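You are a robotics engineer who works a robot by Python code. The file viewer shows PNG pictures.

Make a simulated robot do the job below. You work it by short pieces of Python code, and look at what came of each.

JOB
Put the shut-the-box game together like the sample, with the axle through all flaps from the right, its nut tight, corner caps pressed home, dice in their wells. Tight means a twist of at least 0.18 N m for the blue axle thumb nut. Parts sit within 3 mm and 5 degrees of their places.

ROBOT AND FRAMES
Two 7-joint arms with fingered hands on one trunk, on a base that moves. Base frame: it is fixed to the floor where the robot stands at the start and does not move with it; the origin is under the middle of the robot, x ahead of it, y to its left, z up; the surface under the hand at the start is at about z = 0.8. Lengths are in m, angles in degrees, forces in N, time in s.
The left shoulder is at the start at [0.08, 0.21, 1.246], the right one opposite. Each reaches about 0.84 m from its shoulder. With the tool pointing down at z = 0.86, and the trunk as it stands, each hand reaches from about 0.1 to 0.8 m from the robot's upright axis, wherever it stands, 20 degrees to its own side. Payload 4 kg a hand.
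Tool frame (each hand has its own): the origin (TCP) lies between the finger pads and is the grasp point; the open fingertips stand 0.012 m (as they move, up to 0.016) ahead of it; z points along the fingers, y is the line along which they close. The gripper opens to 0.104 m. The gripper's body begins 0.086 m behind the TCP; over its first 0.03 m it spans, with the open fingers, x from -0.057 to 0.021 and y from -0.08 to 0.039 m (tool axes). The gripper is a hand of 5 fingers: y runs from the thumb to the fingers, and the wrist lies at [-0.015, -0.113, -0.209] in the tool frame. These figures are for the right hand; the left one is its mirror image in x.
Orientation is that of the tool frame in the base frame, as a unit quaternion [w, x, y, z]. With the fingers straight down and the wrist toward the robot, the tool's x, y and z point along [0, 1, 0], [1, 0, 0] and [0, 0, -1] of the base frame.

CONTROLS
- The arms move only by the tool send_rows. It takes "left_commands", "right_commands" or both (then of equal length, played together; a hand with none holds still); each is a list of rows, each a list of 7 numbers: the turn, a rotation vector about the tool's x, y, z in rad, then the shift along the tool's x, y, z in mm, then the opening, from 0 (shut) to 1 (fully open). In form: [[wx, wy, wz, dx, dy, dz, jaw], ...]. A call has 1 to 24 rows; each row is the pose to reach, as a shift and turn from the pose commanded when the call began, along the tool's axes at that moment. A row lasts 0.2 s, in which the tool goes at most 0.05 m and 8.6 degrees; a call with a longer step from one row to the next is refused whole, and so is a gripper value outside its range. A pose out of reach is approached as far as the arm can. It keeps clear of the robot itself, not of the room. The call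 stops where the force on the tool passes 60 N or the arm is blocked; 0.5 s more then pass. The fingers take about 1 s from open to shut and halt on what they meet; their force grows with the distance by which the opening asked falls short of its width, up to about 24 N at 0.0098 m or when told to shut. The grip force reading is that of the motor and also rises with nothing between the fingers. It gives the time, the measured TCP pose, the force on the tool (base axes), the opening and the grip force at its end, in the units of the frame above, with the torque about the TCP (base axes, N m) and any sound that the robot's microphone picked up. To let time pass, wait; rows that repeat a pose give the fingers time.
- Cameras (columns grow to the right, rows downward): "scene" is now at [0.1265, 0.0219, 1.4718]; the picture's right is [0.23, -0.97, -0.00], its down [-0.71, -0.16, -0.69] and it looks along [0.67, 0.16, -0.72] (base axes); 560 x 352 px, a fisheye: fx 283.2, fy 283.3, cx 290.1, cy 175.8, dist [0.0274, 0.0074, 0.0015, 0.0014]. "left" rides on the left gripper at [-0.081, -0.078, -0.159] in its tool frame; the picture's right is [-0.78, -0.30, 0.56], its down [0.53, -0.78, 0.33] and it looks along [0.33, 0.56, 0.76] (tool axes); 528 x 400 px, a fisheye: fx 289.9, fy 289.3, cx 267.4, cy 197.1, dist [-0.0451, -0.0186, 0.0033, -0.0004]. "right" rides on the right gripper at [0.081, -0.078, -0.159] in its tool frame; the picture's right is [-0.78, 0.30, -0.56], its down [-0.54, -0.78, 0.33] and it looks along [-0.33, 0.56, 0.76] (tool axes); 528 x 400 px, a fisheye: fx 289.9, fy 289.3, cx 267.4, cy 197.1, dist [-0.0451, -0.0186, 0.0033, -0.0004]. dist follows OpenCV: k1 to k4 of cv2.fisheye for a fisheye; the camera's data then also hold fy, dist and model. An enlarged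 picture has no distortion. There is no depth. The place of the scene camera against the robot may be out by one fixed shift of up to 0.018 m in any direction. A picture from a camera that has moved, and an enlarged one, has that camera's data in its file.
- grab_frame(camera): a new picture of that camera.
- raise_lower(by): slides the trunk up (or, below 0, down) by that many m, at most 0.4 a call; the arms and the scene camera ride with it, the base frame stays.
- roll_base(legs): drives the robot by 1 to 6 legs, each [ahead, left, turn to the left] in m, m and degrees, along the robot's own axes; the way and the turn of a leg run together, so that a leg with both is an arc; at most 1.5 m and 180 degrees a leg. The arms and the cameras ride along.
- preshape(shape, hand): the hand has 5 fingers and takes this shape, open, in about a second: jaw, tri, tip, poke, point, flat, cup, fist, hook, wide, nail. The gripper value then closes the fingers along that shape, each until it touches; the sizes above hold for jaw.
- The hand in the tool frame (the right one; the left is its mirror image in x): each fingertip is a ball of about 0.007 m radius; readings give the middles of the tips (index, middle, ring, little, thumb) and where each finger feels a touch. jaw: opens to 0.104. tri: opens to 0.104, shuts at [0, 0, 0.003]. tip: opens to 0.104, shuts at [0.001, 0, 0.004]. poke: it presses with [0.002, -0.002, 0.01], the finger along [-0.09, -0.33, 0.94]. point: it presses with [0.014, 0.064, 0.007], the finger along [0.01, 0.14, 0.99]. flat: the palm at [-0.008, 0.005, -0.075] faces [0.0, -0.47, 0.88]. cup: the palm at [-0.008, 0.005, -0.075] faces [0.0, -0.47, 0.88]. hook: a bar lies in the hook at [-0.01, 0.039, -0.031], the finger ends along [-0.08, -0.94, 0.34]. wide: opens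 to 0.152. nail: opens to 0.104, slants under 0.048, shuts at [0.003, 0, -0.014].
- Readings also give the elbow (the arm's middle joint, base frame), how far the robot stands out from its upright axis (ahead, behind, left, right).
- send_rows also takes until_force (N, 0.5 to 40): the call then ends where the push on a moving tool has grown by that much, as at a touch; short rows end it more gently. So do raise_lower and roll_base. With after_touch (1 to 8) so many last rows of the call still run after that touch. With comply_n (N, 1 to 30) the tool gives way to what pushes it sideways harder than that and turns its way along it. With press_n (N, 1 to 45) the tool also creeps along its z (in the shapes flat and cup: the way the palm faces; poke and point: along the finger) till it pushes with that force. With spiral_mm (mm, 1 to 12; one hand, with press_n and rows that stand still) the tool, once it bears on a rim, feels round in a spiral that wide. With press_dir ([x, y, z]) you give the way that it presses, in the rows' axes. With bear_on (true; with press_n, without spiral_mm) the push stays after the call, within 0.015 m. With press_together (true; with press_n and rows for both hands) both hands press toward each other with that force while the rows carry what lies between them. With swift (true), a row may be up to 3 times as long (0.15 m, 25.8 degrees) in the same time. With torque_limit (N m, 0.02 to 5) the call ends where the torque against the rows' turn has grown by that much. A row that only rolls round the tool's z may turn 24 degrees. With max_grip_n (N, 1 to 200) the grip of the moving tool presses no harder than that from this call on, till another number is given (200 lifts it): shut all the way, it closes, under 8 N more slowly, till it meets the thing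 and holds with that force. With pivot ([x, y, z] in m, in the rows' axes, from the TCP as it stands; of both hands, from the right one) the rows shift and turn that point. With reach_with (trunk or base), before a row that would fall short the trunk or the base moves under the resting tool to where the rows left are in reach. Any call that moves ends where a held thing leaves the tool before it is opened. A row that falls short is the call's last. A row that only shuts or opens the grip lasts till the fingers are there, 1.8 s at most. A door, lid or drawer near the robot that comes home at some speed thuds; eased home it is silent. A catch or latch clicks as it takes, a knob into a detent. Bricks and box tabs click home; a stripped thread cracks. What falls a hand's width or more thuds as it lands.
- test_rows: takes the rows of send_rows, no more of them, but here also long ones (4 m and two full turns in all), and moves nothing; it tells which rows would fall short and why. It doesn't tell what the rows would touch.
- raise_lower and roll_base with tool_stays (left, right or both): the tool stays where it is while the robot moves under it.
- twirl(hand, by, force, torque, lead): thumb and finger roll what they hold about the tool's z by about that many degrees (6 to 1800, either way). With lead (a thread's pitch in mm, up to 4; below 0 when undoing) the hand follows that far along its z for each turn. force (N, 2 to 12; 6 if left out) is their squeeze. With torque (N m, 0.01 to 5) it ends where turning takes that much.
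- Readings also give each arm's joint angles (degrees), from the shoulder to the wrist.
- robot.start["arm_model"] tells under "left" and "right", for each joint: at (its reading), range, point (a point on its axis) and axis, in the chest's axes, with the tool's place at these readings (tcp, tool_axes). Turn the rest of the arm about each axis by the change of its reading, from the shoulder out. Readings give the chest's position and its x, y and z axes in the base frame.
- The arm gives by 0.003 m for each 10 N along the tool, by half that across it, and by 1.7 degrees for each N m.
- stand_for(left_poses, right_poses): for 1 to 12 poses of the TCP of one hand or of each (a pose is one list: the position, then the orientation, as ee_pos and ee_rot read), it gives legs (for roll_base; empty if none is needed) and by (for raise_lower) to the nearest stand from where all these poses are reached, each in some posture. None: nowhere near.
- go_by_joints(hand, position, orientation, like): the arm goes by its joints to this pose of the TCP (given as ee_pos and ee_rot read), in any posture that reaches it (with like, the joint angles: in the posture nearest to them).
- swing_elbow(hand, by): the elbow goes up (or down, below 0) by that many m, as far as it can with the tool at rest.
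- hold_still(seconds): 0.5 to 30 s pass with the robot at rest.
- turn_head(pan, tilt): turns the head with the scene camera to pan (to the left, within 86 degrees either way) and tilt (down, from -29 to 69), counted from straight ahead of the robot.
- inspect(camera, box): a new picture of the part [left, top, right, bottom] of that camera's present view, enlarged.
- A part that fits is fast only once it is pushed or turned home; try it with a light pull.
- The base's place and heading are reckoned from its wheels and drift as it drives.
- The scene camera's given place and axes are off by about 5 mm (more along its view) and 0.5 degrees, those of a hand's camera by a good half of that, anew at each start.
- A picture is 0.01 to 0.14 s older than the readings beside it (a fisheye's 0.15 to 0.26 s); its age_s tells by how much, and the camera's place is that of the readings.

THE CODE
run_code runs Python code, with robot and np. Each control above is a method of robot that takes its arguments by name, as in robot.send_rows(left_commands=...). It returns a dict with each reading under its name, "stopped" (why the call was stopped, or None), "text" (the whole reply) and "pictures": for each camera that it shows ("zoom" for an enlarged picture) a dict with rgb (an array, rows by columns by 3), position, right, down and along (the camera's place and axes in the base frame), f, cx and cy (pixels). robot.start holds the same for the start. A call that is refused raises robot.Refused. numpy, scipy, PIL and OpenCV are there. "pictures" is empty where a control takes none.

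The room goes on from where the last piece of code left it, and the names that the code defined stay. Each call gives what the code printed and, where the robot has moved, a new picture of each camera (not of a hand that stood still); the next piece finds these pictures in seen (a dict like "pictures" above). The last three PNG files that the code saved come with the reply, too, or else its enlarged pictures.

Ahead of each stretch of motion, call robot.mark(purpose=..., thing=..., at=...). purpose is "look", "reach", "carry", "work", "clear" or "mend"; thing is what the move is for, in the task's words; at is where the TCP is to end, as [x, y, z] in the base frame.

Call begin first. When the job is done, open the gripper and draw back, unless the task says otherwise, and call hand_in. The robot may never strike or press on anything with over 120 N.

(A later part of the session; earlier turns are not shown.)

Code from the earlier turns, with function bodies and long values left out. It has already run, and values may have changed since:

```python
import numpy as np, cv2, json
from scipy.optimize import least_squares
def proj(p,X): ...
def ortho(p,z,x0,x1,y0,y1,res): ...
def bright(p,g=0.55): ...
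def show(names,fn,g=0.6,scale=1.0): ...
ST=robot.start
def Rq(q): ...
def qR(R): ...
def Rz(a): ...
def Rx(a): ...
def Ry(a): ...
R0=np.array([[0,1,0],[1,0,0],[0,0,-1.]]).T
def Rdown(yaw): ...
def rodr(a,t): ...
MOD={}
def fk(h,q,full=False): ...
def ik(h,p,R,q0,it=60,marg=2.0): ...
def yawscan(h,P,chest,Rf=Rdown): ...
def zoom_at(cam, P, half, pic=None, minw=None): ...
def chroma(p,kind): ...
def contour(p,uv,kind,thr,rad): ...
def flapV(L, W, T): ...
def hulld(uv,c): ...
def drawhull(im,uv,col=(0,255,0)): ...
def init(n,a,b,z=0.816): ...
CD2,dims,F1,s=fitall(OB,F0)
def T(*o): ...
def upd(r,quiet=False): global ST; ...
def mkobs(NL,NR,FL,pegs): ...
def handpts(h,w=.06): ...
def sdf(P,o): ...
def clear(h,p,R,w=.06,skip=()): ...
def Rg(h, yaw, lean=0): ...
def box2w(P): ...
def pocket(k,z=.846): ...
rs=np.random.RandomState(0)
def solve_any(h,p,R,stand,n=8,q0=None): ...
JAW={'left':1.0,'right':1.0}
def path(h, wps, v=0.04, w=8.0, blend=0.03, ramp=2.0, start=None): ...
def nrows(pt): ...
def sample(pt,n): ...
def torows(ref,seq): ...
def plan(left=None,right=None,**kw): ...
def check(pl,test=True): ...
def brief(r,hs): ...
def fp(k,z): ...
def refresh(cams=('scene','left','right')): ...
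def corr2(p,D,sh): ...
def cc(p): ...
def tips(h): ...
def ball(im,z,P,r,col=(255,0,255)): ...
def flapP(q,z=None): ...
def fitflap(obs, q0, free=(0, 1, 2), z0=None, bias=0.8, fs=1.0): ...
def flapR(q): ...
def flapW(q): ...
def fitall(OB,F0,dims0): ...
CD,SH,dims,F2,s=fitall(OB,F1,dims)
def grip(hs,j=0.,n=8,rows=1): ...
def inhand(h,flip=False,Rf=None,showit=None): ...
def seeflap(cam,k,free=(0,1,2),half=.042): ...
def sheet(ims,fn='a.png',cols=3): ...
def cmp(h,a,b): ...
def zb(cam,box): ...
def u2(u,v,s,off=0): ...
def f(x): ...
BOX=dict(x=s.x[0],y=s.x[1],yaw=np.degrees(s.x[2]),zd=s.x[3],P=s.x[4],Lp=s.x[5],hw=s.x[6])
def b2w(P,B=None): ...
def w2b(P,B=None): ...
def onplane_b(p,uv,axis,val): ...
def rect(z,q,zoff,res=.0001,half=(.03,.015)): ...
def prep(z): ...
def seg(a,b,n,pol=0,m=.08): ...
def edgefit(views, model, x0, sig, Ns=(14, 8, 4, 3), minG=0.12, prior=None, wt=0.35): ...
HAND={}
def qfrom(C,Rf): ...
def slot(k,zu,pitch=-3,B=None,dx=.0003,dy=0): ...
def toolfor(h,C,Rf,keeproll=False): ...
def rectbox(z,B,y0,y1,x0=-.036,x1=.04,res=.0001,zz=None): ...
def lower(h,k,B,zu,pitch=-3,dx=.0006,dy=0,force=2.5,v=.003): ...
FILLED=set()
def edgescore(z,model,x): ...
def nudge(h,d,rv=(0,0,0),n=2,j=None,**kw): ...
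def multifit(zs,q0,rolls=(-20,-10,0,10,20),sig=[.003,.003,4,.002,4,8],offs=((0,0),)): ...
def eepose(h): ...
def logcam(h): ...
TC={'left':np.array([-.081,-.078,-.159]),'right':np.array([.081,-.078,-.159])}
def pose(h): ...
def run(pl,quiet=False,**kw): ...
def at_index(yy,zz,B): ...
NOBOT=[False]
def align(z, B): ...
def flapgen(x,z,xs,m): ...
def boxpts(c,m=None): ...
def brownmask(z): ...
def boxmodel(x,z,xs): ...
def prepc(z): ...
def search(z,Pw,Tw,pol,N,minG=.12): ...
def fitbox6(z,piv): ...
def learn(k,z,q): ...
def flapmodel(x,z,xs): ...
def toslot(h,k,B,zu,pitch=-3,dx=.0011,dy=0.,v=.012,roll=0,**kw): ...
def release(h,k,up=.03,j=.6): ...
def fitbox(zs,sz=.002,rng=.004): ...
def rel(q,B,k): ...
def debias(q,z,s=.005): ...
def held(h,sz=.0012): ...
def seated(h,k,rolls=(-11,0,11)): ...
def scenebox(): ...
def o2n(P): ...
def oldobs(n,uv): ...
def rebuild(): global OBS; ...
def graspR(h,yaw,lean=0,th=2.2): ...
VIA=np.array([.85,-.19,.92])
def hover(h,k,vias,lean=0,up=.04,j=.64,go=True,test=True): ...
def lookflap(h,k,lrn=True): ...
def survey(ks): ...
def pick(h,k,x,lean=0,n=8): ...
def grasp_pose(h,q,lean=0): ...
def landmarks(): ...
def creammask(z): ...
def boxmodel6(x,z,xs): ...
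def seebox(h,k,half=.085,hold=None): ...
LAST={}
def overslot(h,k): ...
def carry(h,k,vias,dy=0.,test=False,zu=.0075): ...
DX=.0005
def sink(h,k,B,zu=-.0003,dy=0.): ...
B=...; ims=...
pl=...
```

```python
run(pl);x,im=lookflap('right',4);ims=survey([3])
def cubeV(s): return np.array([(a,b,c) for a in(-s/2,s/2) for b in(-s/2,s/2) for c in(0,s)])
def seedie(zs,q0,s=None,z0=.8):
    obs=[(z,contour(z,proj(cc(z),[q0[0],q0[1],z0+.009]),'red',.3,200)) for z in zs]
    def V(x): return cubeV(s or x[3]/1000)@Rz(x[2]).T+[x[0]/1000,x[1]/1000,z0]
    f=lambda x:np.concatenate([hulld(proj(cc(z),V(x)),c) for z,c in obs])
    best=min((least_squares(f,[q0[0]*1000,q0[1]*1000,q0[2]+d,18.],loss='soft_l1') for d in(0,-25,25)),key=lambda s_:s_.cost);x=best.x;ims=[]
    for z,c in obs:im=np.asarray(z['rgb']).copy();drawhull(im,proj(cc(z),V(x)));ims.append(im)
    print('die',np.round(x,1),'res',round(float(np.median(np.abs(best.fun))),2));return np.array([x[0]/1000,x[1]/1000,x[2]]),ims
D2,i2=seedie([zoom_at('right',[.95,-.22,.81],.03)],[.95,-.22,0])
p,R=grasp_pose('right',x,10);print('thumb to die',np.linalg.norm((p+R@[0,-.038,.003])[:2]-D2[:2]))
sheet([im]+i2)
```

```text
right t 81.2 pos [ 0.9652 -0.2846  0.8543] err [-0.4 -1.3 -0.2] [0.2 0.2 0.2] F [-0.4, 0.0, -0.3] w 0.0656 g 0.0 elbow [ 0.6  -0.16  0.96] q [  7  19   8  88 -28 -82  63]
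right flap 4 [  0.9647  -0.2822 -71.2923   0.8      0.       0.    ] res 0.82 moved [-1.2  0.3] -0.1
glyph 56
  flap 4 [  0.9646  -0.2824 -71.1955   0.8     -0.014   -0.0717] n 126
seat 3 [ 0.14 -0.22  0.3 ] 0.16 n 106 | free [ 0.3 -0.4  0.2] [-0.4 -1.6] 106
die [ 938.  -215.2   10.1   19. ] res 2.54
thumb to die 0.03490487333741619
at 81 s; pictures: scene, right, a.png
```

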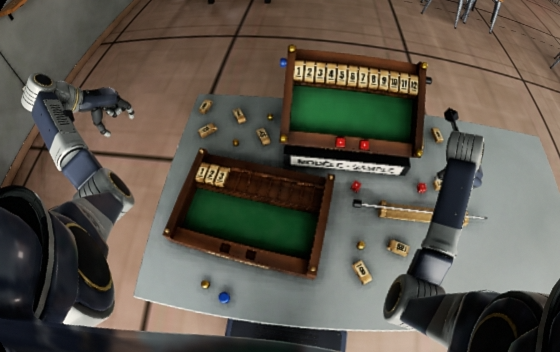

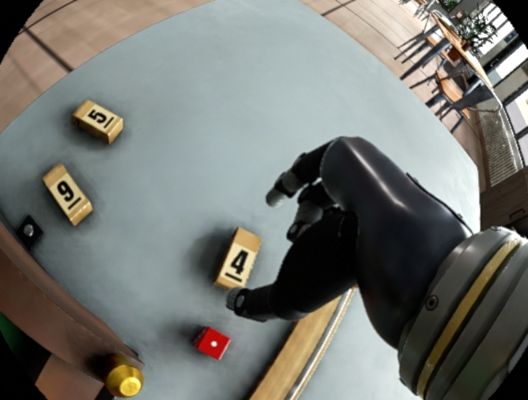

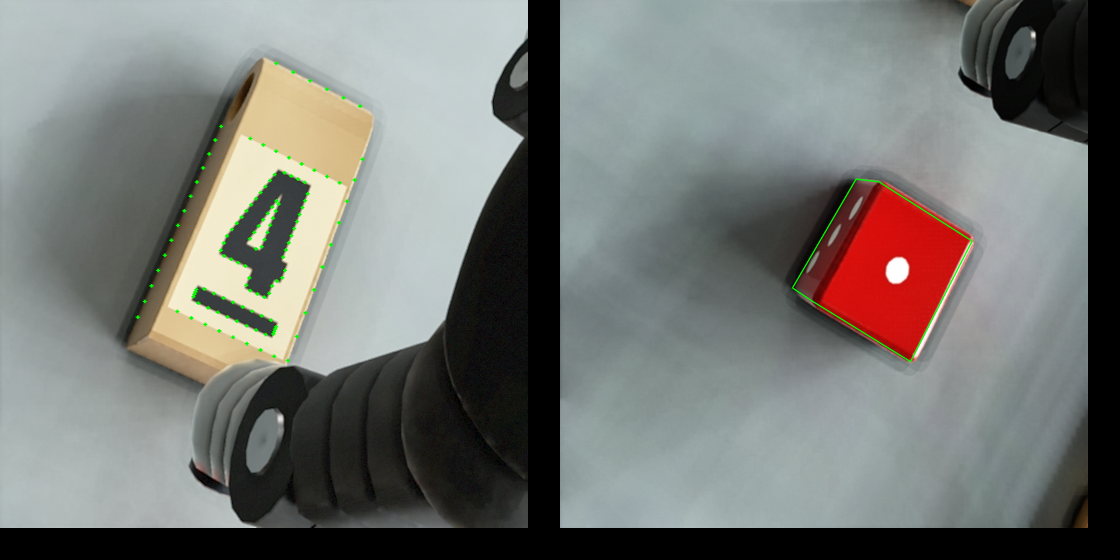

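```python
for k in(5,9):q,im=seeflap('right',k);F1[k]=list(q[:3])
import io,contextlib
def quiet(f,*a,**k):
    s=io.StringIO()
    with contextlib.redirect_stdout(s):o=f(*a,**k)
    for l in s.getvalue().splitlines():
        if any(w_ in l for w_ in('flap vs','off its seat','STOPPED','hand off','held','clearance','fall short','sound')):print(l[:170])
        elif ' err ' in l:print('  moved',l[:l.index('elbow')])
    return o
def lineup(h,k,dy=0.):
    B,ims=overslot(h,k);toslot(h,k,B,.004,pitch=-5,dx=DX,dy=dy+np.sign(dy*1000-LAST['c'][1])*min(.0003,abs(LAST['c'][1]-dy*1000)*.0003),v=.005);B,ims=overslot(h,k)
    for it in range(3):
        c=LAST['c'];e=dy*1000-(c[1]-np.radians(LAST['yaw'])*22+np.radians(LAST['roll'])*8)
        if abs(e)<.33 and abs(c[0]-DX*1000)<1.1 and c[2]<6 and abs(LAST['roll'])<2:break
        toslot(h,k,B,min(.0038,max(.003,c[2]/1000-.0005)),pitch=-5,dx=DX,dy=dy+np.sign(e)*.00015,v=.005);B,ims=overslot(h,k)
    return B,ims
def finish(h,k,B,dy=0.):
    sink(h,k,B,-.0008,dy);B,ims=overslot(h,k);c=LAST['c']
    if abs(LAST['roll'])<2.5 and c[2]-26*np.sin(np.radians(-LAST['pitch']))<-1.4 and abs(c[1])<.7:
        B,q,ims=release(h,k)
        if abs(q[5])<4 and abs(q[4])<2:FILLED.add(k)
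    else:print('STOPPED: not released')
    return B,ims
im=quiet(pick,'right',4,x,10)
quiet(carry,'right',4,[([.92,-.285,.895],Rg('right',-62,10),None),([.82,-.17,.92],Rg('right',-32,10),None)],dy=-.0003)
B,ims=quiet(lineup,'right',4);sheet(ims)
```

```text
right flap 5 [ 1.1467 -0.2733 18.2271  0.8     0.      0.    ] res 0.8 moved [-2.1  2.4] 0.4
right flap 9 [ 1.1042 -0.2111  1.045   0.8     0.      0.    ] res 0.39 moved [-1.9  0.4] 0.1
  moved right t 82.3 pos [ 0.9665 -0.2821  0.8145] err [2.3 1.1 0. ] [0.1 0.1 0.2] F [0.3, 0.2, 0.4] w 0.0628 g 0.1 
  hand off the grasp mm [-1.7  0.9  0.8] n 124
right held [  0.9654  -0.2808 -70.4576   0.8014  -0.0712  -0.3692] in tool [-1.5 -1.3  5.3] n 123
right rows 21 clearance ((32, 'thumb', 'table'), 0)
  moved right t 88.1 pos [0.8338 0.2737 0.852 ] err [ 2.6  1.2 -4. ] [-0.2 -0.3 -0.4] F [0.5, -1.5, 0.0] w 0.046 g 7.9 
right held [ 0.8329  0.2737  0.4513  0.8383 -4.1146  0.2582] in tool [-1.  -1.1  5.5] n 124
   flap vs pocket mm [2.23 0.33 4.74] yaw -0.37 pitch -4.1 roll 0.3
  moved right t 88.8 pos [0.831  0.2726 0.8523] err [-0.9 -0.7  1.1] [-0.1  0.2 -0.1] F [0.2, 0.4, -0.3] w 0.046 g 8.2 
right held [ 0.8302  0.2726  0.7524  0.8388 -4.755  -0.2108] in tool [-0.9 -1.2  5.4] n 124
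   flap vs pocket mm [ 1.28 -0.05  3.66] yaw 0.04 pitch -4.8 roll -0.2
at 89 s; pictures: scene, right, a.png
```

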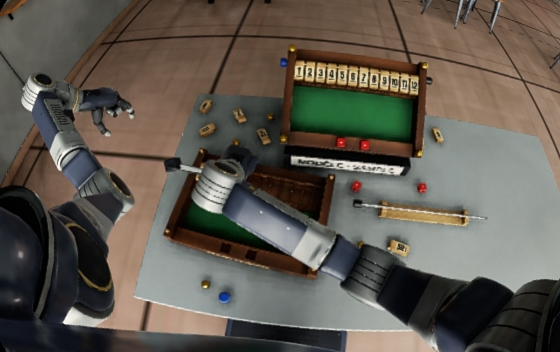

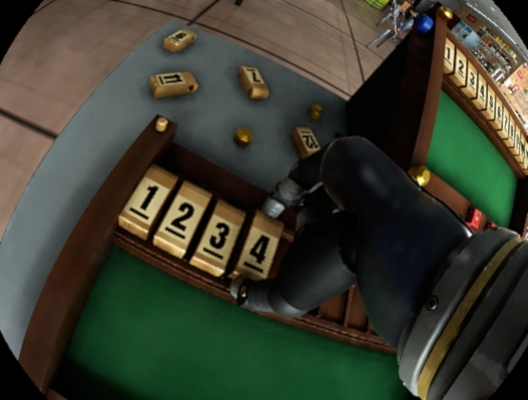

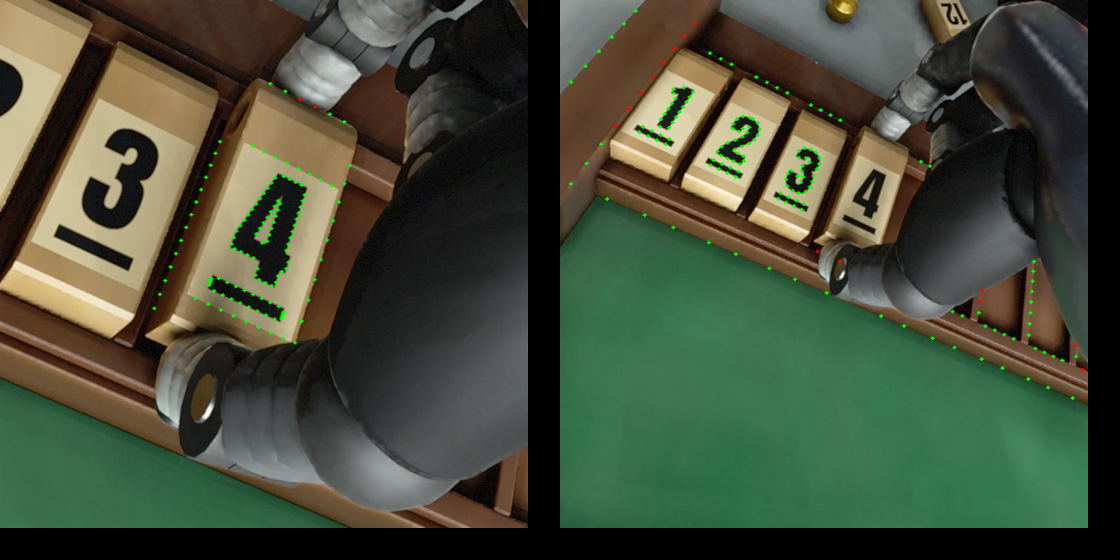

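```python
B,ims=quiet(finish,'right',4,B);sheet(ims);print(FILLED)
```

```text
moved right t 89.8 pos [0.8326 0.2745 0.8491] err [2.4 1.9 1.2] [ 0.3 -0.2 -0. ] F [-0.1, 0.6, -0.3] w 0.046 g 8.1 
right held [ 0.8319  0.2745  0.6814  0.8355 -5.1952  0.2308] in tool [-1.  -1.1  5.5] n 124
   flap vs pocket mm [0.37 0.12 2.01] yaw -0.08 pitch -5.2 roll 0.2
STOPPED: not released
{1, 2, 3}
at 90 s; pictures: scene, right, a.png
```

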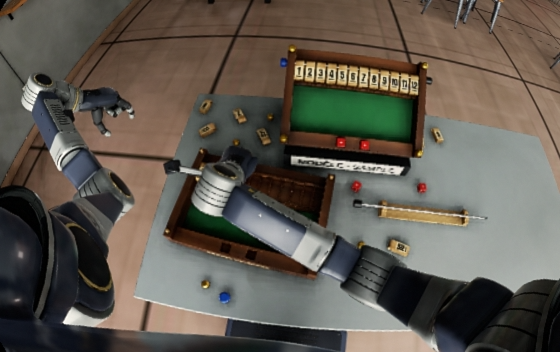

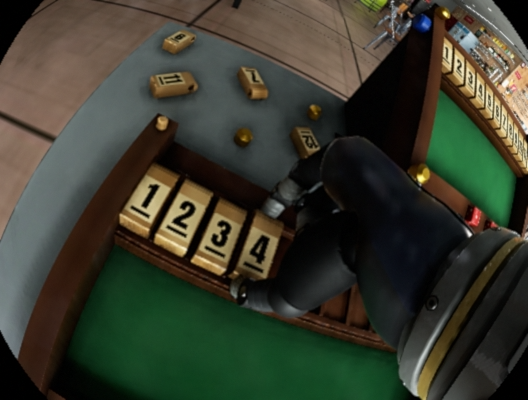

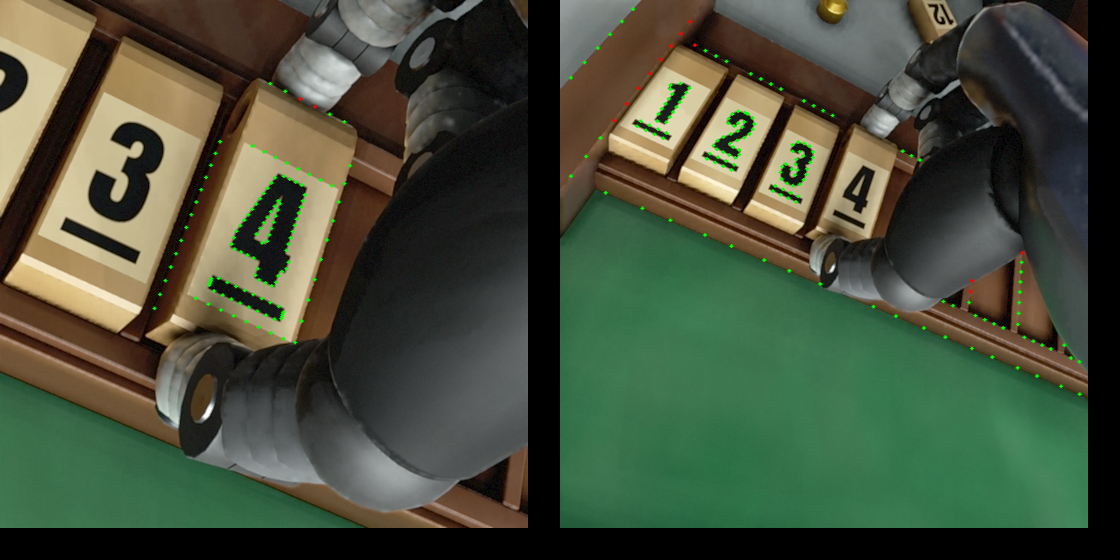

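```python
def finish(h,k,B,dy=0.):
    for it in range(3):
        c=LAST['c'];C,Rf=slot(k,B['zd']-.0008,-5,B,DX,dy);p,R=toolfor(h,C,Rf);p0,R_=pose(h);j=JAW[h];d=p-p0
        if it or c[2]<2.6: d[:2]*=.7;R=R_
        seq=[(np.r_[p0[:2]+d[:2],p0[2]+d[2]*t],R,j) for t in((.1,.4,.75,1) if d[2]<-.003 else(.5,1))]
        r=run({h:seq});B,ims=overslot(h,k);c=LAST['c'];fe=c[2]-26*np.sin(np.radians(-LAST['pitch']))
        if abs(LAST['roll'])>2.5 or abs(c[1])>.75:break
        if fe<-1.5:
            B,q,ims=release(h,k)
            if abs(q[5])<4 and abs(q[4])<2:FILLED.add(k)
            return B,ims
        if r[h+'_ft_force'][2]>2.2:break
    print('STOPPED: not released');return B,ims
B,ims=quiet(finish,'right',4,B);sheet(ims);print(FILLED)
```

```text
moved right t 90.4 pos [0.8317 0.2726 0.848 ] err [-1.  -1.8  1.7] [ 0.  -0.   0.1] F [-0.8, -0.5, 1.6] w 0.046 g 7.8 
right held [ 0.8311  0.2726  0.7351  0.8341 -5.3821  0.2724] in tool [-1.1 -1.   5.7] n 122
   flap vs pocket mm [ 0.78 -0.88 -1.24] yaw -0.02 pitch -5.4 roll 0.3
STOPPED: not released
{1, 2, 3}
at 90 s; pictures: scene, a.png
```

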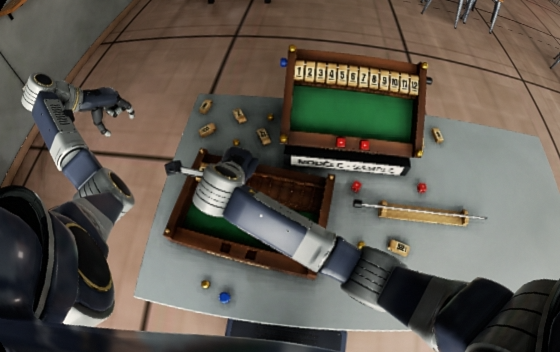

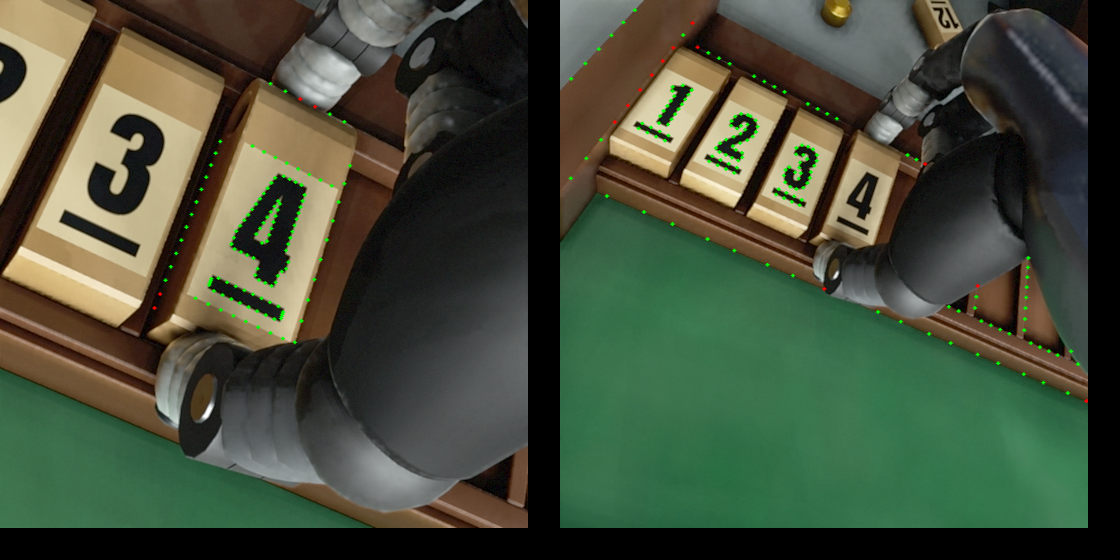

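```python
def finish(h,k,B,dy=0.):
    for it in range(3):
        c=LAST['c'];C,Rf=slot(k,B['zd']-.0008,-5,B,DX,dy);p,R=toolfor(h,C,Rf);p0,R_=pose(h);j=JAW[h];d=p-p0
        if it or c[2]<2.6: d[:2]*=.7;R=R_
        seq=[(np.r_[p0[:2]+d[:2],p0[2]+d[2]*t],R,j) for t in((.1,.4,.75,1) if d[2]<-.003 else(.5,1))]
        r=run({h:seq});B,ims=overslot(h,k);c=LAST['c'];fe=c[2]-26*np.sin(np.radians(-LAST['pitch']))
        if abs(LAST['roll'])>2.5:break
        if fe<-2.2 or(fe<-1.5 and abs(c[1])<.7):
            B,q,ims=release(h,k)
            if abs(q[5])<4 and abs(q[4])<2:FILLED.add(k)
            return B,ims
        if r[h+'_ft_force'][2]>2.2 or abs(c[1])>.9:break
    print('STOPPED: not released');return B,ims
B,q,ims=quiet(release,'right',4)
if abs(q[5])<4:FILLED.add(4)
pl=hover('right',5,[(pose('right')[0]+[-.003,-.04,.03],None,None),(VIA,Rg('right',10),.64),([.99,-.285,.90],Rg('right',18),None)],lean=0,go=False);sheet(ims)
```

```text
moved right t 92.3 pos [0.8299 0.2716 0.8763] err [-1.9 -1.  -1.7] [-0.1 -0.  -0. ] F [0.2, 1.4, -1.0] w 0.0622 g 0.0 
   flap 4 off its seat mm [ 1.11 -0.57  0.13] yaw -0.3 pitch 0.0 roll -0.7 n 112
right rows 20 clearance ((39, 'index', 'scap'), 12)
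   every row is in reach
right fingertips at the last pose, as now bent (base frame): [[1.185, -0.259, 0.848], [1.15, -0.28, 0.901], [1.152, -0.296, 0.91], [1.155, -0.307, 0.916], [1.112, -0.283, 0.852]]
at 92 s; pictures: scene, right, a.png
```

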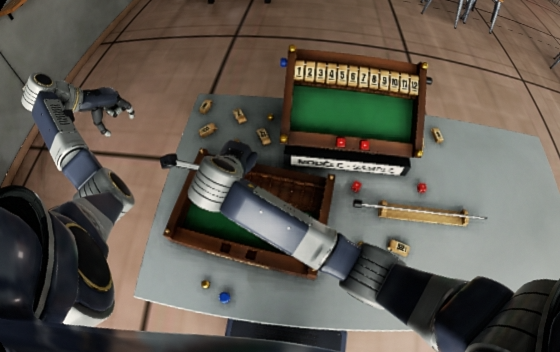

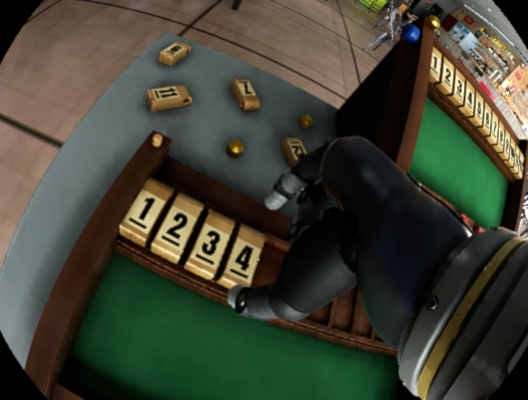

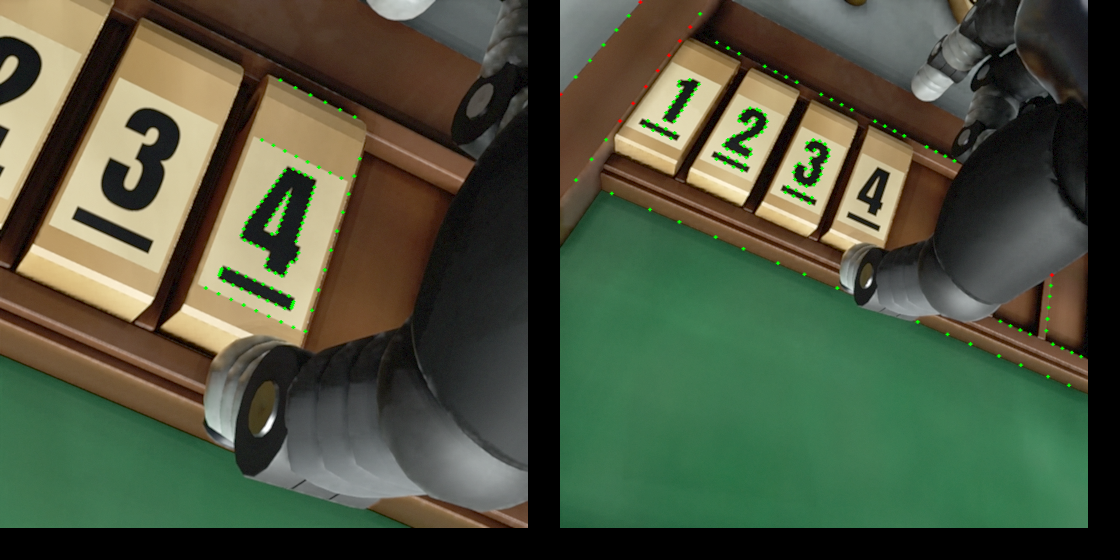

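```python
p,R=grasp_pose('right',F1[5],3)
t=robot.test_rows(right_commands=torows(pose('right'),pl['right'][::2]+[(p+[0,0,.04],R,.6),(p+[.004,0,-.003],R,.6)]))['text'];print(t[:400])
if t.startswith('every'):
    quiet(hover,'right',5,[(pose('right')[0]+[-.003,-.04,.03],None,None),(VIA,Rg('right',10),.64),([.99,-.285,.90],Rg('right',18),None)],lean=3,test=False)
    x,im=lookflap('right',5);survey([4]);sheet([im])
```

```text
right hand would fall short: row 12 (row 12: joint 4 at its end (1 is at the shoulder); short by 0.006 m and 0.0 degrees; the last pose is in reach with the trunk moved by -0.05 m; with reach_with the robot looks for a place from which the rows are in reach)
right fingertips at the last pose, as now bent (base frame): [[1.189, -0.259, 0.805], [1.155, -0.283, 0.858], [1.157, -0.299, 0.865], [1.16,
at 92 s; pictures: scene
```

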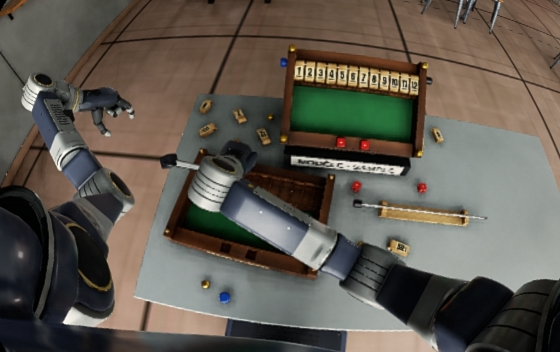

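```python
quiet(hover,'right',5,[(pose('right')[0]+[-.003,-.04,.03],None,None),(VIA+[0,0,.01],Rg('right',10),.64),([.99,-.285,.925],Rg('right',18),None)],lean=3,up=.08,test=False)
r=upd(robot.raise_lower(by=-.04));refresh();print(r['chest position'],pose('right')[0],r['left_ee_pos'])
x,im=lookflap('right',5);survey([4]);sheet([im])
p,R=grasp_pose('right',x,3);print(robot.test_rows(right_commands=torows(pose('right'),[(p+[.003,0,-.002],R,.6)]))['text'][:200])
```

```text
right rows 20 clearance ((43, 'tip', 'scap'), 12)
  moved right t 97.3 pos [ 1.151  -0.2706  0.8941] err [ 3.7  2.6 -0.4] [-0.   0.1  0.1] F [0.8, -0.7, -0.2] w 0.0653 g 0.1 
[0.4307, 0.0461, 1.2062] [ 1.1503 -0.2709  0.8545] [0.8595, 0.6012, 0.8997]
right flap 5 [ 1.1477 -0.2755 18.6456  0.8     0.      0.    ] res 0.45 moved [ 1.  -2.2] 0.4
glyph 56
  flap 5 [ 1.1472 -0.2753 18.6674  0.8016 -0.0477 -0.0529] n 124
seat 4 [ 1.08 -0.    0.3 ] 0.06 n 112 | free [ 0.6 -0.4  1.3] [-0.5 -0.4] 112
every row is in reach
right fingertips at the last pose, as now bent (base frame): [[1.188, -0.261, 0.807], [1.152, -0.286, 0.86], [1.154, -0.302, 0.867], [1.157, -0.313, 0.873], [1.111, -0.287, 0.811
at 98 s; pictures: scene, right, left, a.png
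```

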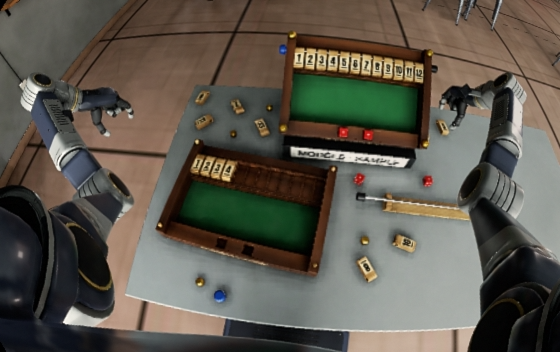

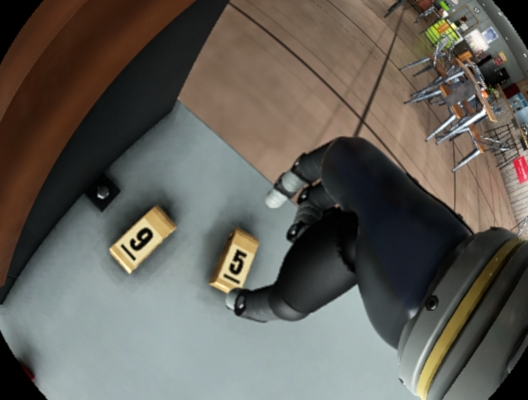

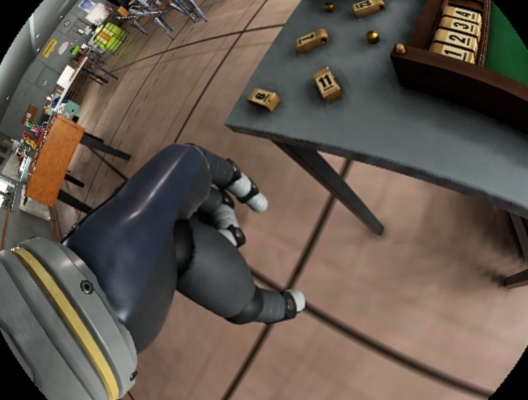

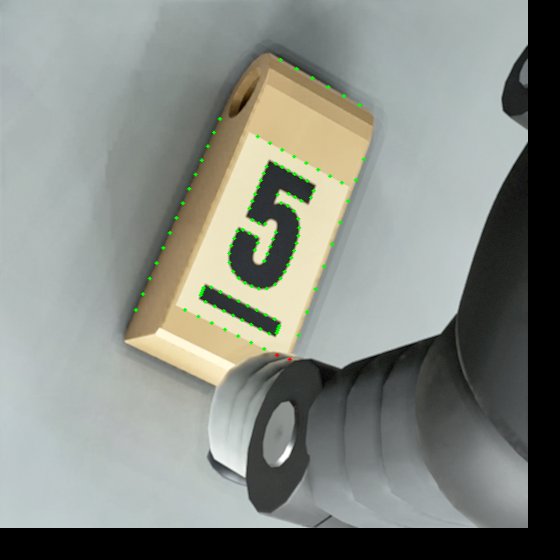

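```python
q,im=seeflap('right',9);F1[9]=list(q[:3]);i9=im
im=quiet(pick,'right',5,x,3)
quiet(carry,'right',5,[([.99,-.28,.90],Rg('right',16,3),None),(VIA,Rg('right',8,3),None)],dy=-.0005,zu=.009)
B,ims=quiet(lineup,'right',5,-.0002)
B,ims=quiet(finish,'right',5,B,-.0002);sheet(ims+[i9]);print(FILLED,ST['right_elbow'])
```

```text
right flap 9 [ 1.1046 -0.2125  1.1745  0.8     0.      0.    ] res 0.66 moved [ 0.4 -1.4] 0.1
  moved right t 99.6 pos [ 1.1488 -0.2749  0.8142] err [ 0.9  0.3 -1.9] [-0.   0.1 -0.3] F [-0.3, 0.2, 0.0] w 0.0614 g 0.1 
  hand off the grasp mm [-0.9  0.1  1.3] n 117
  moved right t 100.0 pos [ 1.149  -0.2748  0.8131] err [-0.8 -0.1  0.1] [-0.  -0.2  0.3] F [0.0, 1.1, 0.1] w 0.0609 g 0.1 
  hand off the grasp mm [-0.4 -0.1 -0.3] n 120
right held [ 1.1488 -0.2743 19.1004  0.7997  0.4363 -0.2101] in tool [0.5 0.  5.9] n 122
right rows 23 clearance ((31, 'thumb', 'table'), 0)
  moved right t 107.2 pos [0.8286 0.2429 0.8615] err [-1.5 -1.1  3.7] [0.1 0.  0.2] F [1.0, -0.2, -0.5] w 0.0465 g 8.3 
right held [ 0.829   0.2438  1.1288  0.8478 -4.6618  0.0318] in tool [0.6 0.  5.7] n 123
   flap vs pocket mm [-1.81  0.03 12.23] yaw 0.28 pitch -4.7 roll 0.0
  moved right t 108.4 pos [0.8319 0.245  0.8523] err [ 1.   2.3 -0.9] [ 0.1  0.4 -0.2] F [0.5, 0.2, -0.2] w 0.0465 g 8.1 
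right held [ 0.8322  0.2459  0.6109  0.8387 -4.5213  0.06  ] in tool [ 0.6 -0.   5.7] n 123
   flap vs pocket mm [ 1.36 -1.16  4.44] yaw -0.19 pitch -4.5 roll 0.1
  moved right t 109.0 pos [0.8305 0.2458 0.8527] err [-0.5 -0.3  1. ] [ 0.   0.  -0.2] F [0.6, 0.1, -0.6] w 0.0465 g 7.8 
right held [ 0.8309  0.2467  0.6562  0.839  -5.0505 -0.0309] in tool [0.6 0.  5.7] n 123
   flap vs pocket mm [ 1.63 -0.5   3.73] yaw -0.18 pitch -5.1 roll -0.0
  moved right t 109.9 pos [0.8297 0.2452 0.8496] err [ 0.3 -1.  -2.6] [ 0.  -0.4  0.3] F [0.1, -1.1, -0.1] w 0.0465 g 8.0 
right held [ 0.83    0.2462  1.0169  0.836  -5.3294  0.274 ] in tool [ 0.7 -0.1  5.6] n 114
   flap vs pocket mm [-0.54  0.53  2.26] yaw -0.2 pitch -5.3 roll 0.3
  moved right t 110.7 pos [0.8305 0.2443 0.8525] err [-0.3 -0.1  2.1] [ 0.   0.4 -0.3] F [0.5, -0.2, 0.1] w 0.0465 g 7.8 
right held [ 0.8308  0.2452  1.0308  0.8388 -4.6855 -0.2063] in tool [0.6 0.  5.8] n 123
   flap vs pocket mm [-0.1  -0.86  2.25] yaw 0.17 pitch -4.7 roll -0.2
  moved right t 111.7 pos [0.831  0.2456 0.8489] err [ 0.1  0.8 -0.5] [ 0.  -0.  -0.1] F [0.6, -0.2, -1.2] w 0.0465 g 7.1 
right held [ 0.8313  0.2465  0.8853  0.8353 -4.6633 -0.1796] in tool [ 0.6 -0.   5.7] n 123
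   flap vs pocket mm [ 0.85 -0.13  1.93] yaw 0.12 pitch -4.7 roll -0.2
  moved right t 112.2 pos [0.8307 0.2448 0.8472] err [ 0.  -0.7  1.1] [ 0.  -0.1  0. ] F [0.0, 0.2, 2.5] w 0.0465 g 7.7 
right held [ 0.8299  0.2469  0.9953  0.8354 -3.6324  2.2857] in tool [ 1.9 -1.1  3.9] n 115
   flap vs pocket mm [-0.15  0.76  0.79] yaw 0.23 pitch -3.6 roll 2.3
STOPPED: not released
{1, 2, 3, 4} [0.6345, -0.0576, 0.9435]
at 112 s; pictures: scene, right, a.png
```

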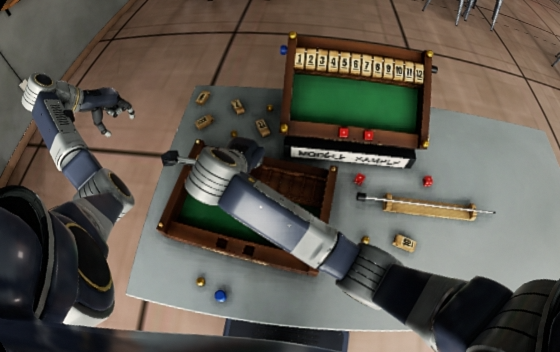

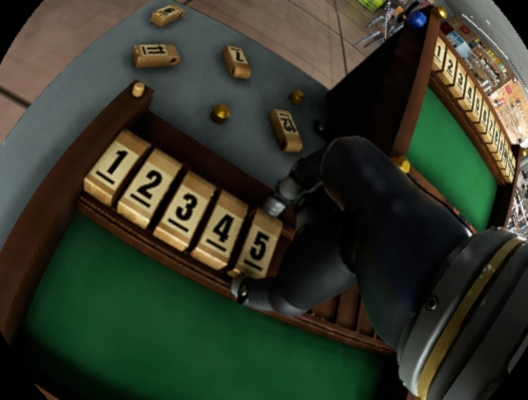

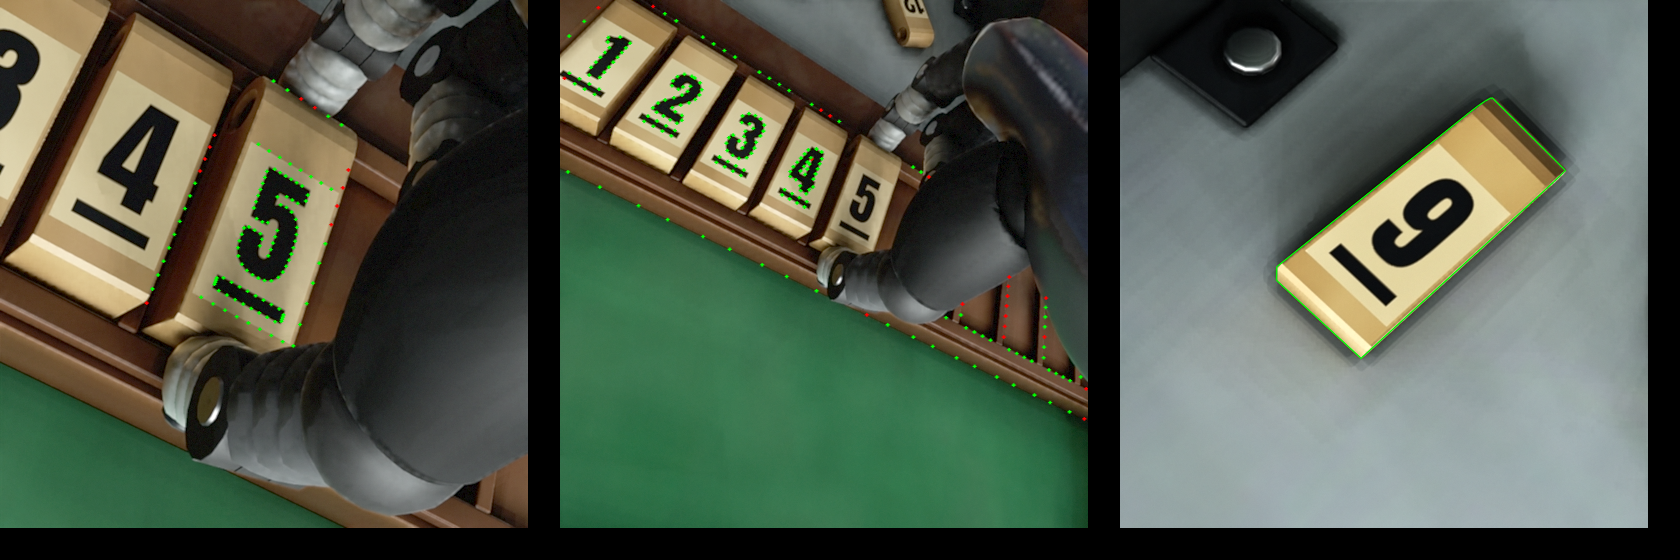

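```python
r=upd(robot.hold_still(seconds=.5));print(r['right_ft_force'],r.get('right_mean force'));refresh()
_run2=run
def run(pl,quiet=False,settle=2,**kw):
    return _run2({h:list(s)+[s[-1]]*settle for h,s in pl.items()},quiet=quiet,**kw)
def held(h,sz=.0012):
    p,R=pose(h);t,Rt=HAND[h];C=p+R@t;z=zoom_at(h,C,.045);q0=qfrom(C,R@Rt)
    near=abs(w2b(C)[0])<.02 and abs(w2b(C)[1])<.17 and C[2]<.851;NOBOT[0]=near
    n,q,out=multifit([z],q0,rolls=(0,),sig=[.002,.002,3,.0004 if near else .002,2,6],offs=((0,0),(.002,0),(-.002,0),(0,.002),(0,-.002)))
    if n<80:
        n2,q2,out2=multifit([z],q0,rolls=(-10,10),sig=[.003,.003,4,.003,4,8],offs=((0,0),(.003,0),(-.003,0),(0,.003),(0,-.003)))
        if n2>n:n,q,out=n2,q2,out2
    NOBOT[0]=False
    q=debias(q,z);C=np.r_[q[:2],q[3]+dims[2]/2];t=R.T@(C-p);HAND[h]=(t,R.T@flapR(q))
    print(h,'held',q,'in tool',np.round(t*1000,1),'n',n);return q,[o[0] for o in out]
_held=held
def held(h):
    # start from the un-debiased place of the last fit
    t,Rt=HAND[h];cam=TC[h];HAND[h]=(cam+(t-cam)/1.005,Rt);return _held(h)
HAND['right']=(np.array([.0006,0,.0057]),HAND['right'][1])
B,ims=overslot('right',5);sheet(ims)
```

```text
[0.7, -0.1, 2.6] [1.18, 0.12, 2.26]
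right held [ 0.8309  0.2458  0.6765  0.8335 -4.4106  0.269 ] in tool [0.8 0.1 5.6] n 110
right box [0.8311 0.2059 0.8097 0.8353] [ 0.1  -0.05] n 185
   flap vs pocket mm [ 0.37 -0.57 -1.75] yaw -0.13 pitch -4.4 roll 0.3
at 113 s; pictures: scene, a.png
```

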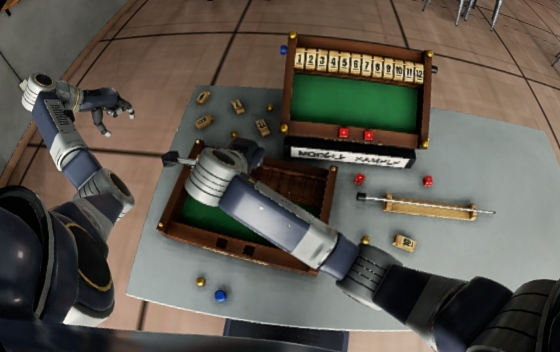

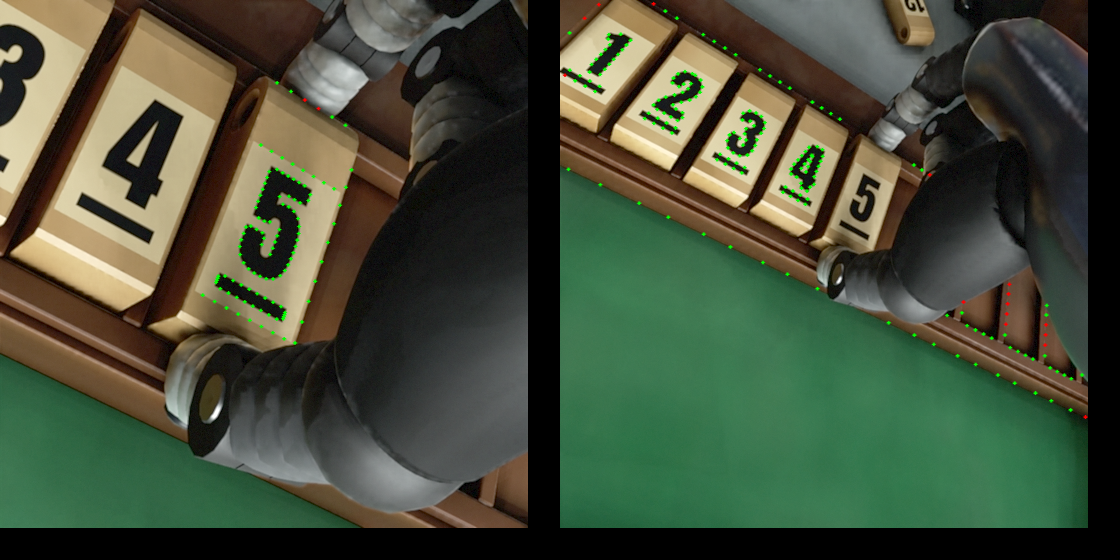

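```python
B,q,ims=quiet(release,'right',5)
if abs(q[5])<4:FILLED.add(5)
def graspR(h,yaw,lean=0,th=2.2,rev=False):
    return Rz(yaw)@Ry(4.0 if rev else th)@Rz(180 if rev else 0)@R0@Ry(lean if h=='right' else -lean)
REV={7,12};CURREV=[False]
def grasp_pose(h,q,lean=0):
    R=graspR(h,q[2],lean,rev=CURREV[0]);mid=np.r_[q[:2],q[3] if len(q)>3 else .8]+[0,0,.0110]+Rz(q[2])@[.0005,0,0]
    return mid-R@[0,0,.0035],R
def placepose(h,k,Rgr,q,zu=0.):
    R=Rz(BOX['yaw'])@Ry(-5)@Rz(-q[2])@Rgr;return b2w([0,(6.5-k)*.027,.835+zu+.0145]),R
stand=(.4307,.046,5.7,1.206)
for k in(7,12):
    CURREV[0]=True
    for ln in(0,6,10,15):
        p,R=grasp_pose('left',F1[k],ln);p2,R2=placepose('left',k,R,F1[k]);print(k,ln,clear('left',p,R,.064)[:2],clear('left',p2,R2,.05))
CURREV[0]=False
def simpath(h,seq,q0,stand):
    x,y,hd,z=stand;Rb=Rz(hd);q=np.array(q0,float);out=[]
    for p,R,j in seq:
        q,ok=ik(h,Rb.T@(p-[x,y,z]),Rb.T@R,q);out.append((ok,q.copy()))
    return out
for k in(7,12):
    CURREV[0]=True;p,R=grasp_pose('left',F1[k],10);p2,R2=placepose('left',k,R,F1[k]);CURREV[0]=False
    sols=[]
    for i in range(40):
        q,ok=ik('left',Rz(5.7).T@(p2-[.4307,.046,1.206]),Rz(5.7).T@R2,rs.uniform(*(MOD['left']['rng'].T*.8)),it=80)
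        if ok:sols.append(np.round(q).astype(int).tolist())
    print(k,len(sols),sols[:8])
    print('  pick',solve_any('left',p,R,stand))
print(ST['left_joint angles'])
```

```text
moved right t 114.7 pos [0.8299 0.2446 0.8764] err [-0.6 -0.1 -0.7] [ 0.   0.1 -0. ] F [-0.8, -1.0, 0.2] w 0.0624 g 0.0 
   flap 5 off its seat mm [ 0.81 -0.52 -0.3 ] yaw -0.0 pitch 0.1 roll -0.2 n 112
7 0 [(-15, 'cam', 'sample'), (20, 'thumb', 'table')] [(35, 'thumb', 'scap'), (39, 'thumb', 'sample')]
7 6 [(3, 'cam', 'sample'), (20, 'thumb', 'table')] [(33, 'thumb', 'scap'), (37, 'thumb', 'sample')]
7 10 [(16, 'cam', 'sample'), (20, 'thumb', 'table')] [(33, 'thumb', 'scap'), (37, 'thumb', 'sample')]
7 15 [(20, 'thumb', 'table'), (32, 'cam', 'sample')] [(32, 'thumb', 'scap'), (36, 'thumb', 'sample')]
12 0 [(2, 'wrist', 'sample'), (3, 'wrist', 'scap')] [(3, 'tip', 'wall'), (11, 'thumb', 'peg')]
12 6 [(12, 'wrist', 'scap'), (13, 'wrist', 'sample')] [(3, 'tip', 'wall'), (9, 'thumb', 'peg')]
12 10 [(18, 'thumb', 'sample'), (18, 'wrist', 'scap')] [(3, 'tip', 'wall'), (8, 'thumb', 'peg')]
12 15 [(20, 'thumb', 'table'), (22, 'thumb', 'sample')] [(3, 'tip', 'wall'), (6, 'thumb', 'peg')]
7 27 [[12, 67, -87, 62, -91, 113, 52], [-53, 69, 90, 62, -89, -113, 166], [-53, 69, 90, 62, 90, 113, -14], [4, 91, -130, 62, 131, -89, -137], [-53, 69, 90, 62, -89, -113, 166], [-53, 71, 93, 62, -93, -111, 166], [-49, 85, 117, 62, -117, -97, 170], [-53, 69, 90, 62, 91, 113, -14]]
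  pick (array([ -2.0037,  32.7126,  -0.1655,  65.9914, -19.8666, -61.4983,  45.2621]), np.float64(0.4814374961543322))
12 21 [[-47, 91, 145, 42, -136, -95, -162], [-47, 91, 145, 42, 44, 95, 18], [-57, 74, 94, 42, -85, -113, -169], [-13, 73, -90, 42, 101, -107, -124], [-13, 72, -89, 42, -80, 107, 56], [-57, 77, 102, 42, -93, -110, -169], [-15, 83, -117, 42, -52, 97, 51], [-57, 74, 94, 42, -85, -113, -169]]
  pick (array([ -9.9926,  22.1407,  -6.9391,  81.1332, -23.9222, -70.4083,  55.6964]), np.float64(0.4297778670230605))
[44.8, 49.9, 10.1, 58.8, 30.3, -103.6, -78.3]
at 115 s; pictures: scene, right, 538_zoom.png, 539_zoom.png
```

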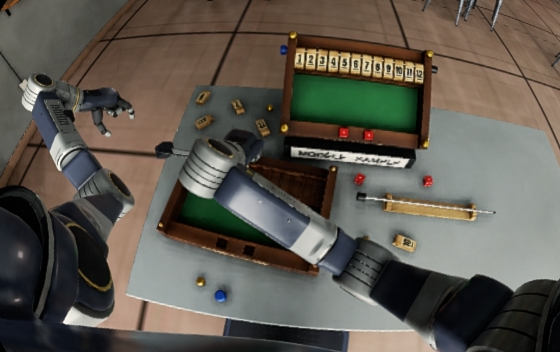

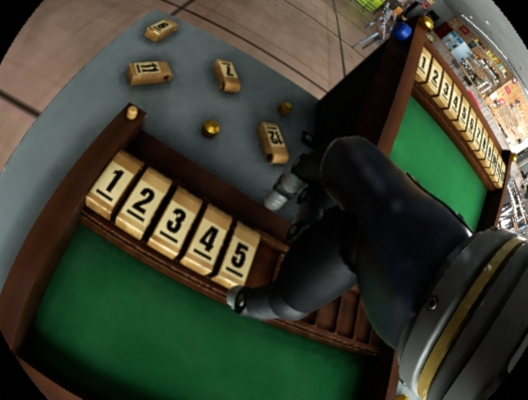

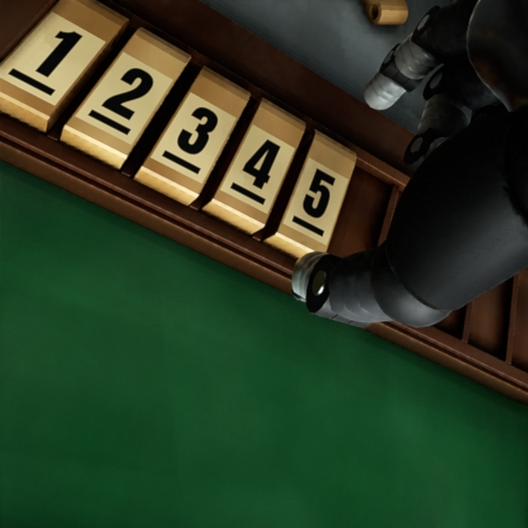

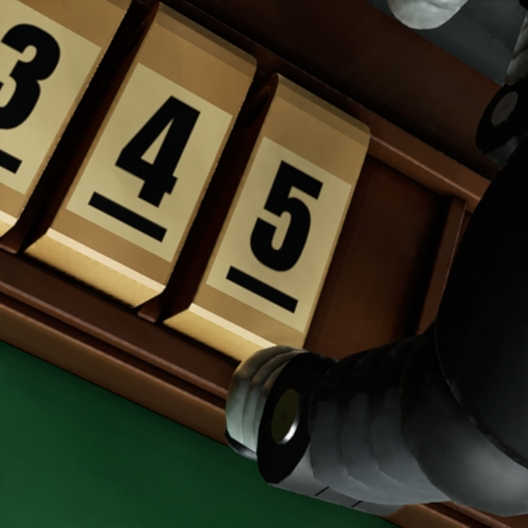

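```python
pR,RR=grasp_pose('right',F1[8],0);pL,RL=grasp_pose('left',F1[6],5)
plR=plan(right=[(pose('right')[0]+[-.003,-.03,.035],None,None),([.73,-.03,.915],Rg('right',-75),.64),(pR+[0,0,.07],RR,None),(pR+[0,0,.045],RR,None)],v=.04,blend=.04)
plL=plan(left=[([.97,.55,.905],Rg('left',-15,3),.64),(pL+[0,0,.065],RL,None),(pL+[0,0,.04],RL,None)],v=.025,blend=.04)
check(plR);check(plL,False)
n=len(plR['right']);sl=[(*pose('left'),JAW['left'])]*(n-len(plL['left']))+plL['left'];pl={'left':sl,'right':plR['right']}
t=robot.test_rows(left_commands=torows(pose('left'),sl+[(pL,RL,.6)])[-24:],right_commands=torows(pose('right'),pl['right']+[(pR,RR,.6)])[-24:])['text'];print(n,t[:500])
o=simpath('right',pl['right'],ST['right_joint angles'],stand);print(o[-1])
```

```text
right rows 21 clearance ((51, 'tip', 'wall'), 7)
   every row is in reach
right fingertips at the last pose, as now bent (base frame): [[0.654, -0.108, 0.854], [0.679, -0.075, 0.907], [0.67, -0.061, 0.915], [0.664, -0.052, 0.921], [0.714, -0.057, 0.858]]
left rows 14 clearance ((63, 'index', 'table'), 13)
21 every row is in reach
left fingertips at the last pose, as now bent (base frame): [[1.11, 0.457, 0.809], [1.07, 0.472, 0.861], [1.068, 0.49, 0.867], [1.068, 0.501, 0.872], [1.031, 0.461, 0.813]]
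right fingertips at the last pose, as now bent (base frame): [[0.654, -0.108, 0.809], [0.679, -0.075, 0.862], [0.67, -0.061, 0.87], [0.664, -0.052, 0.876], [0.714, -0.057, 0.813]]
(True, array([ -93.4979,   57.2962,  101.7711,  112.1765,  -85.9983, -111.034 ,  117.6721]))
at 115 s; pictures: scene
```

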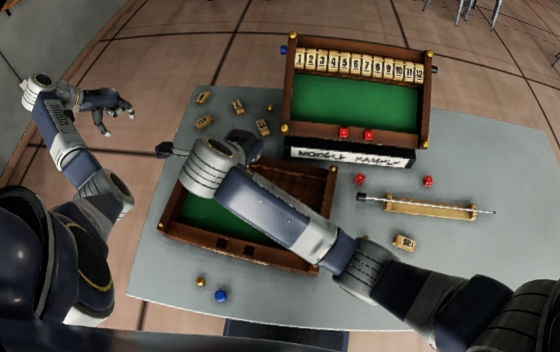

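```python
robot.mark(purpose='reach',thing='flap 8',at=list(pR))
run(plR);x,im=lookflap('right',8);sheet([im])
```

```text
right t 119.5 pos [ 0.6837 -0.084   0.8589] err [ 2.4 -0.8 -0.6] [-0.2 -0.2  0.2] F [0.3, 0.6, 0.8] w 0.0662 g 0.1 elbow [0.48 0.12 1.1 ] q [-90  69 108 112 -94 -99 117]
right flap 8 [   0.683    -0.0821 -140.0975    0.8       0.        0.    ] res 2.51 moved [1.2 0.7] -0.3
glyph 50
  flap 8 [   0.6825   -0.0819 -139.863     0.7987   -0.0387   -0.0782] n 112
at 120 s; pictures: scene, right, a.png
```

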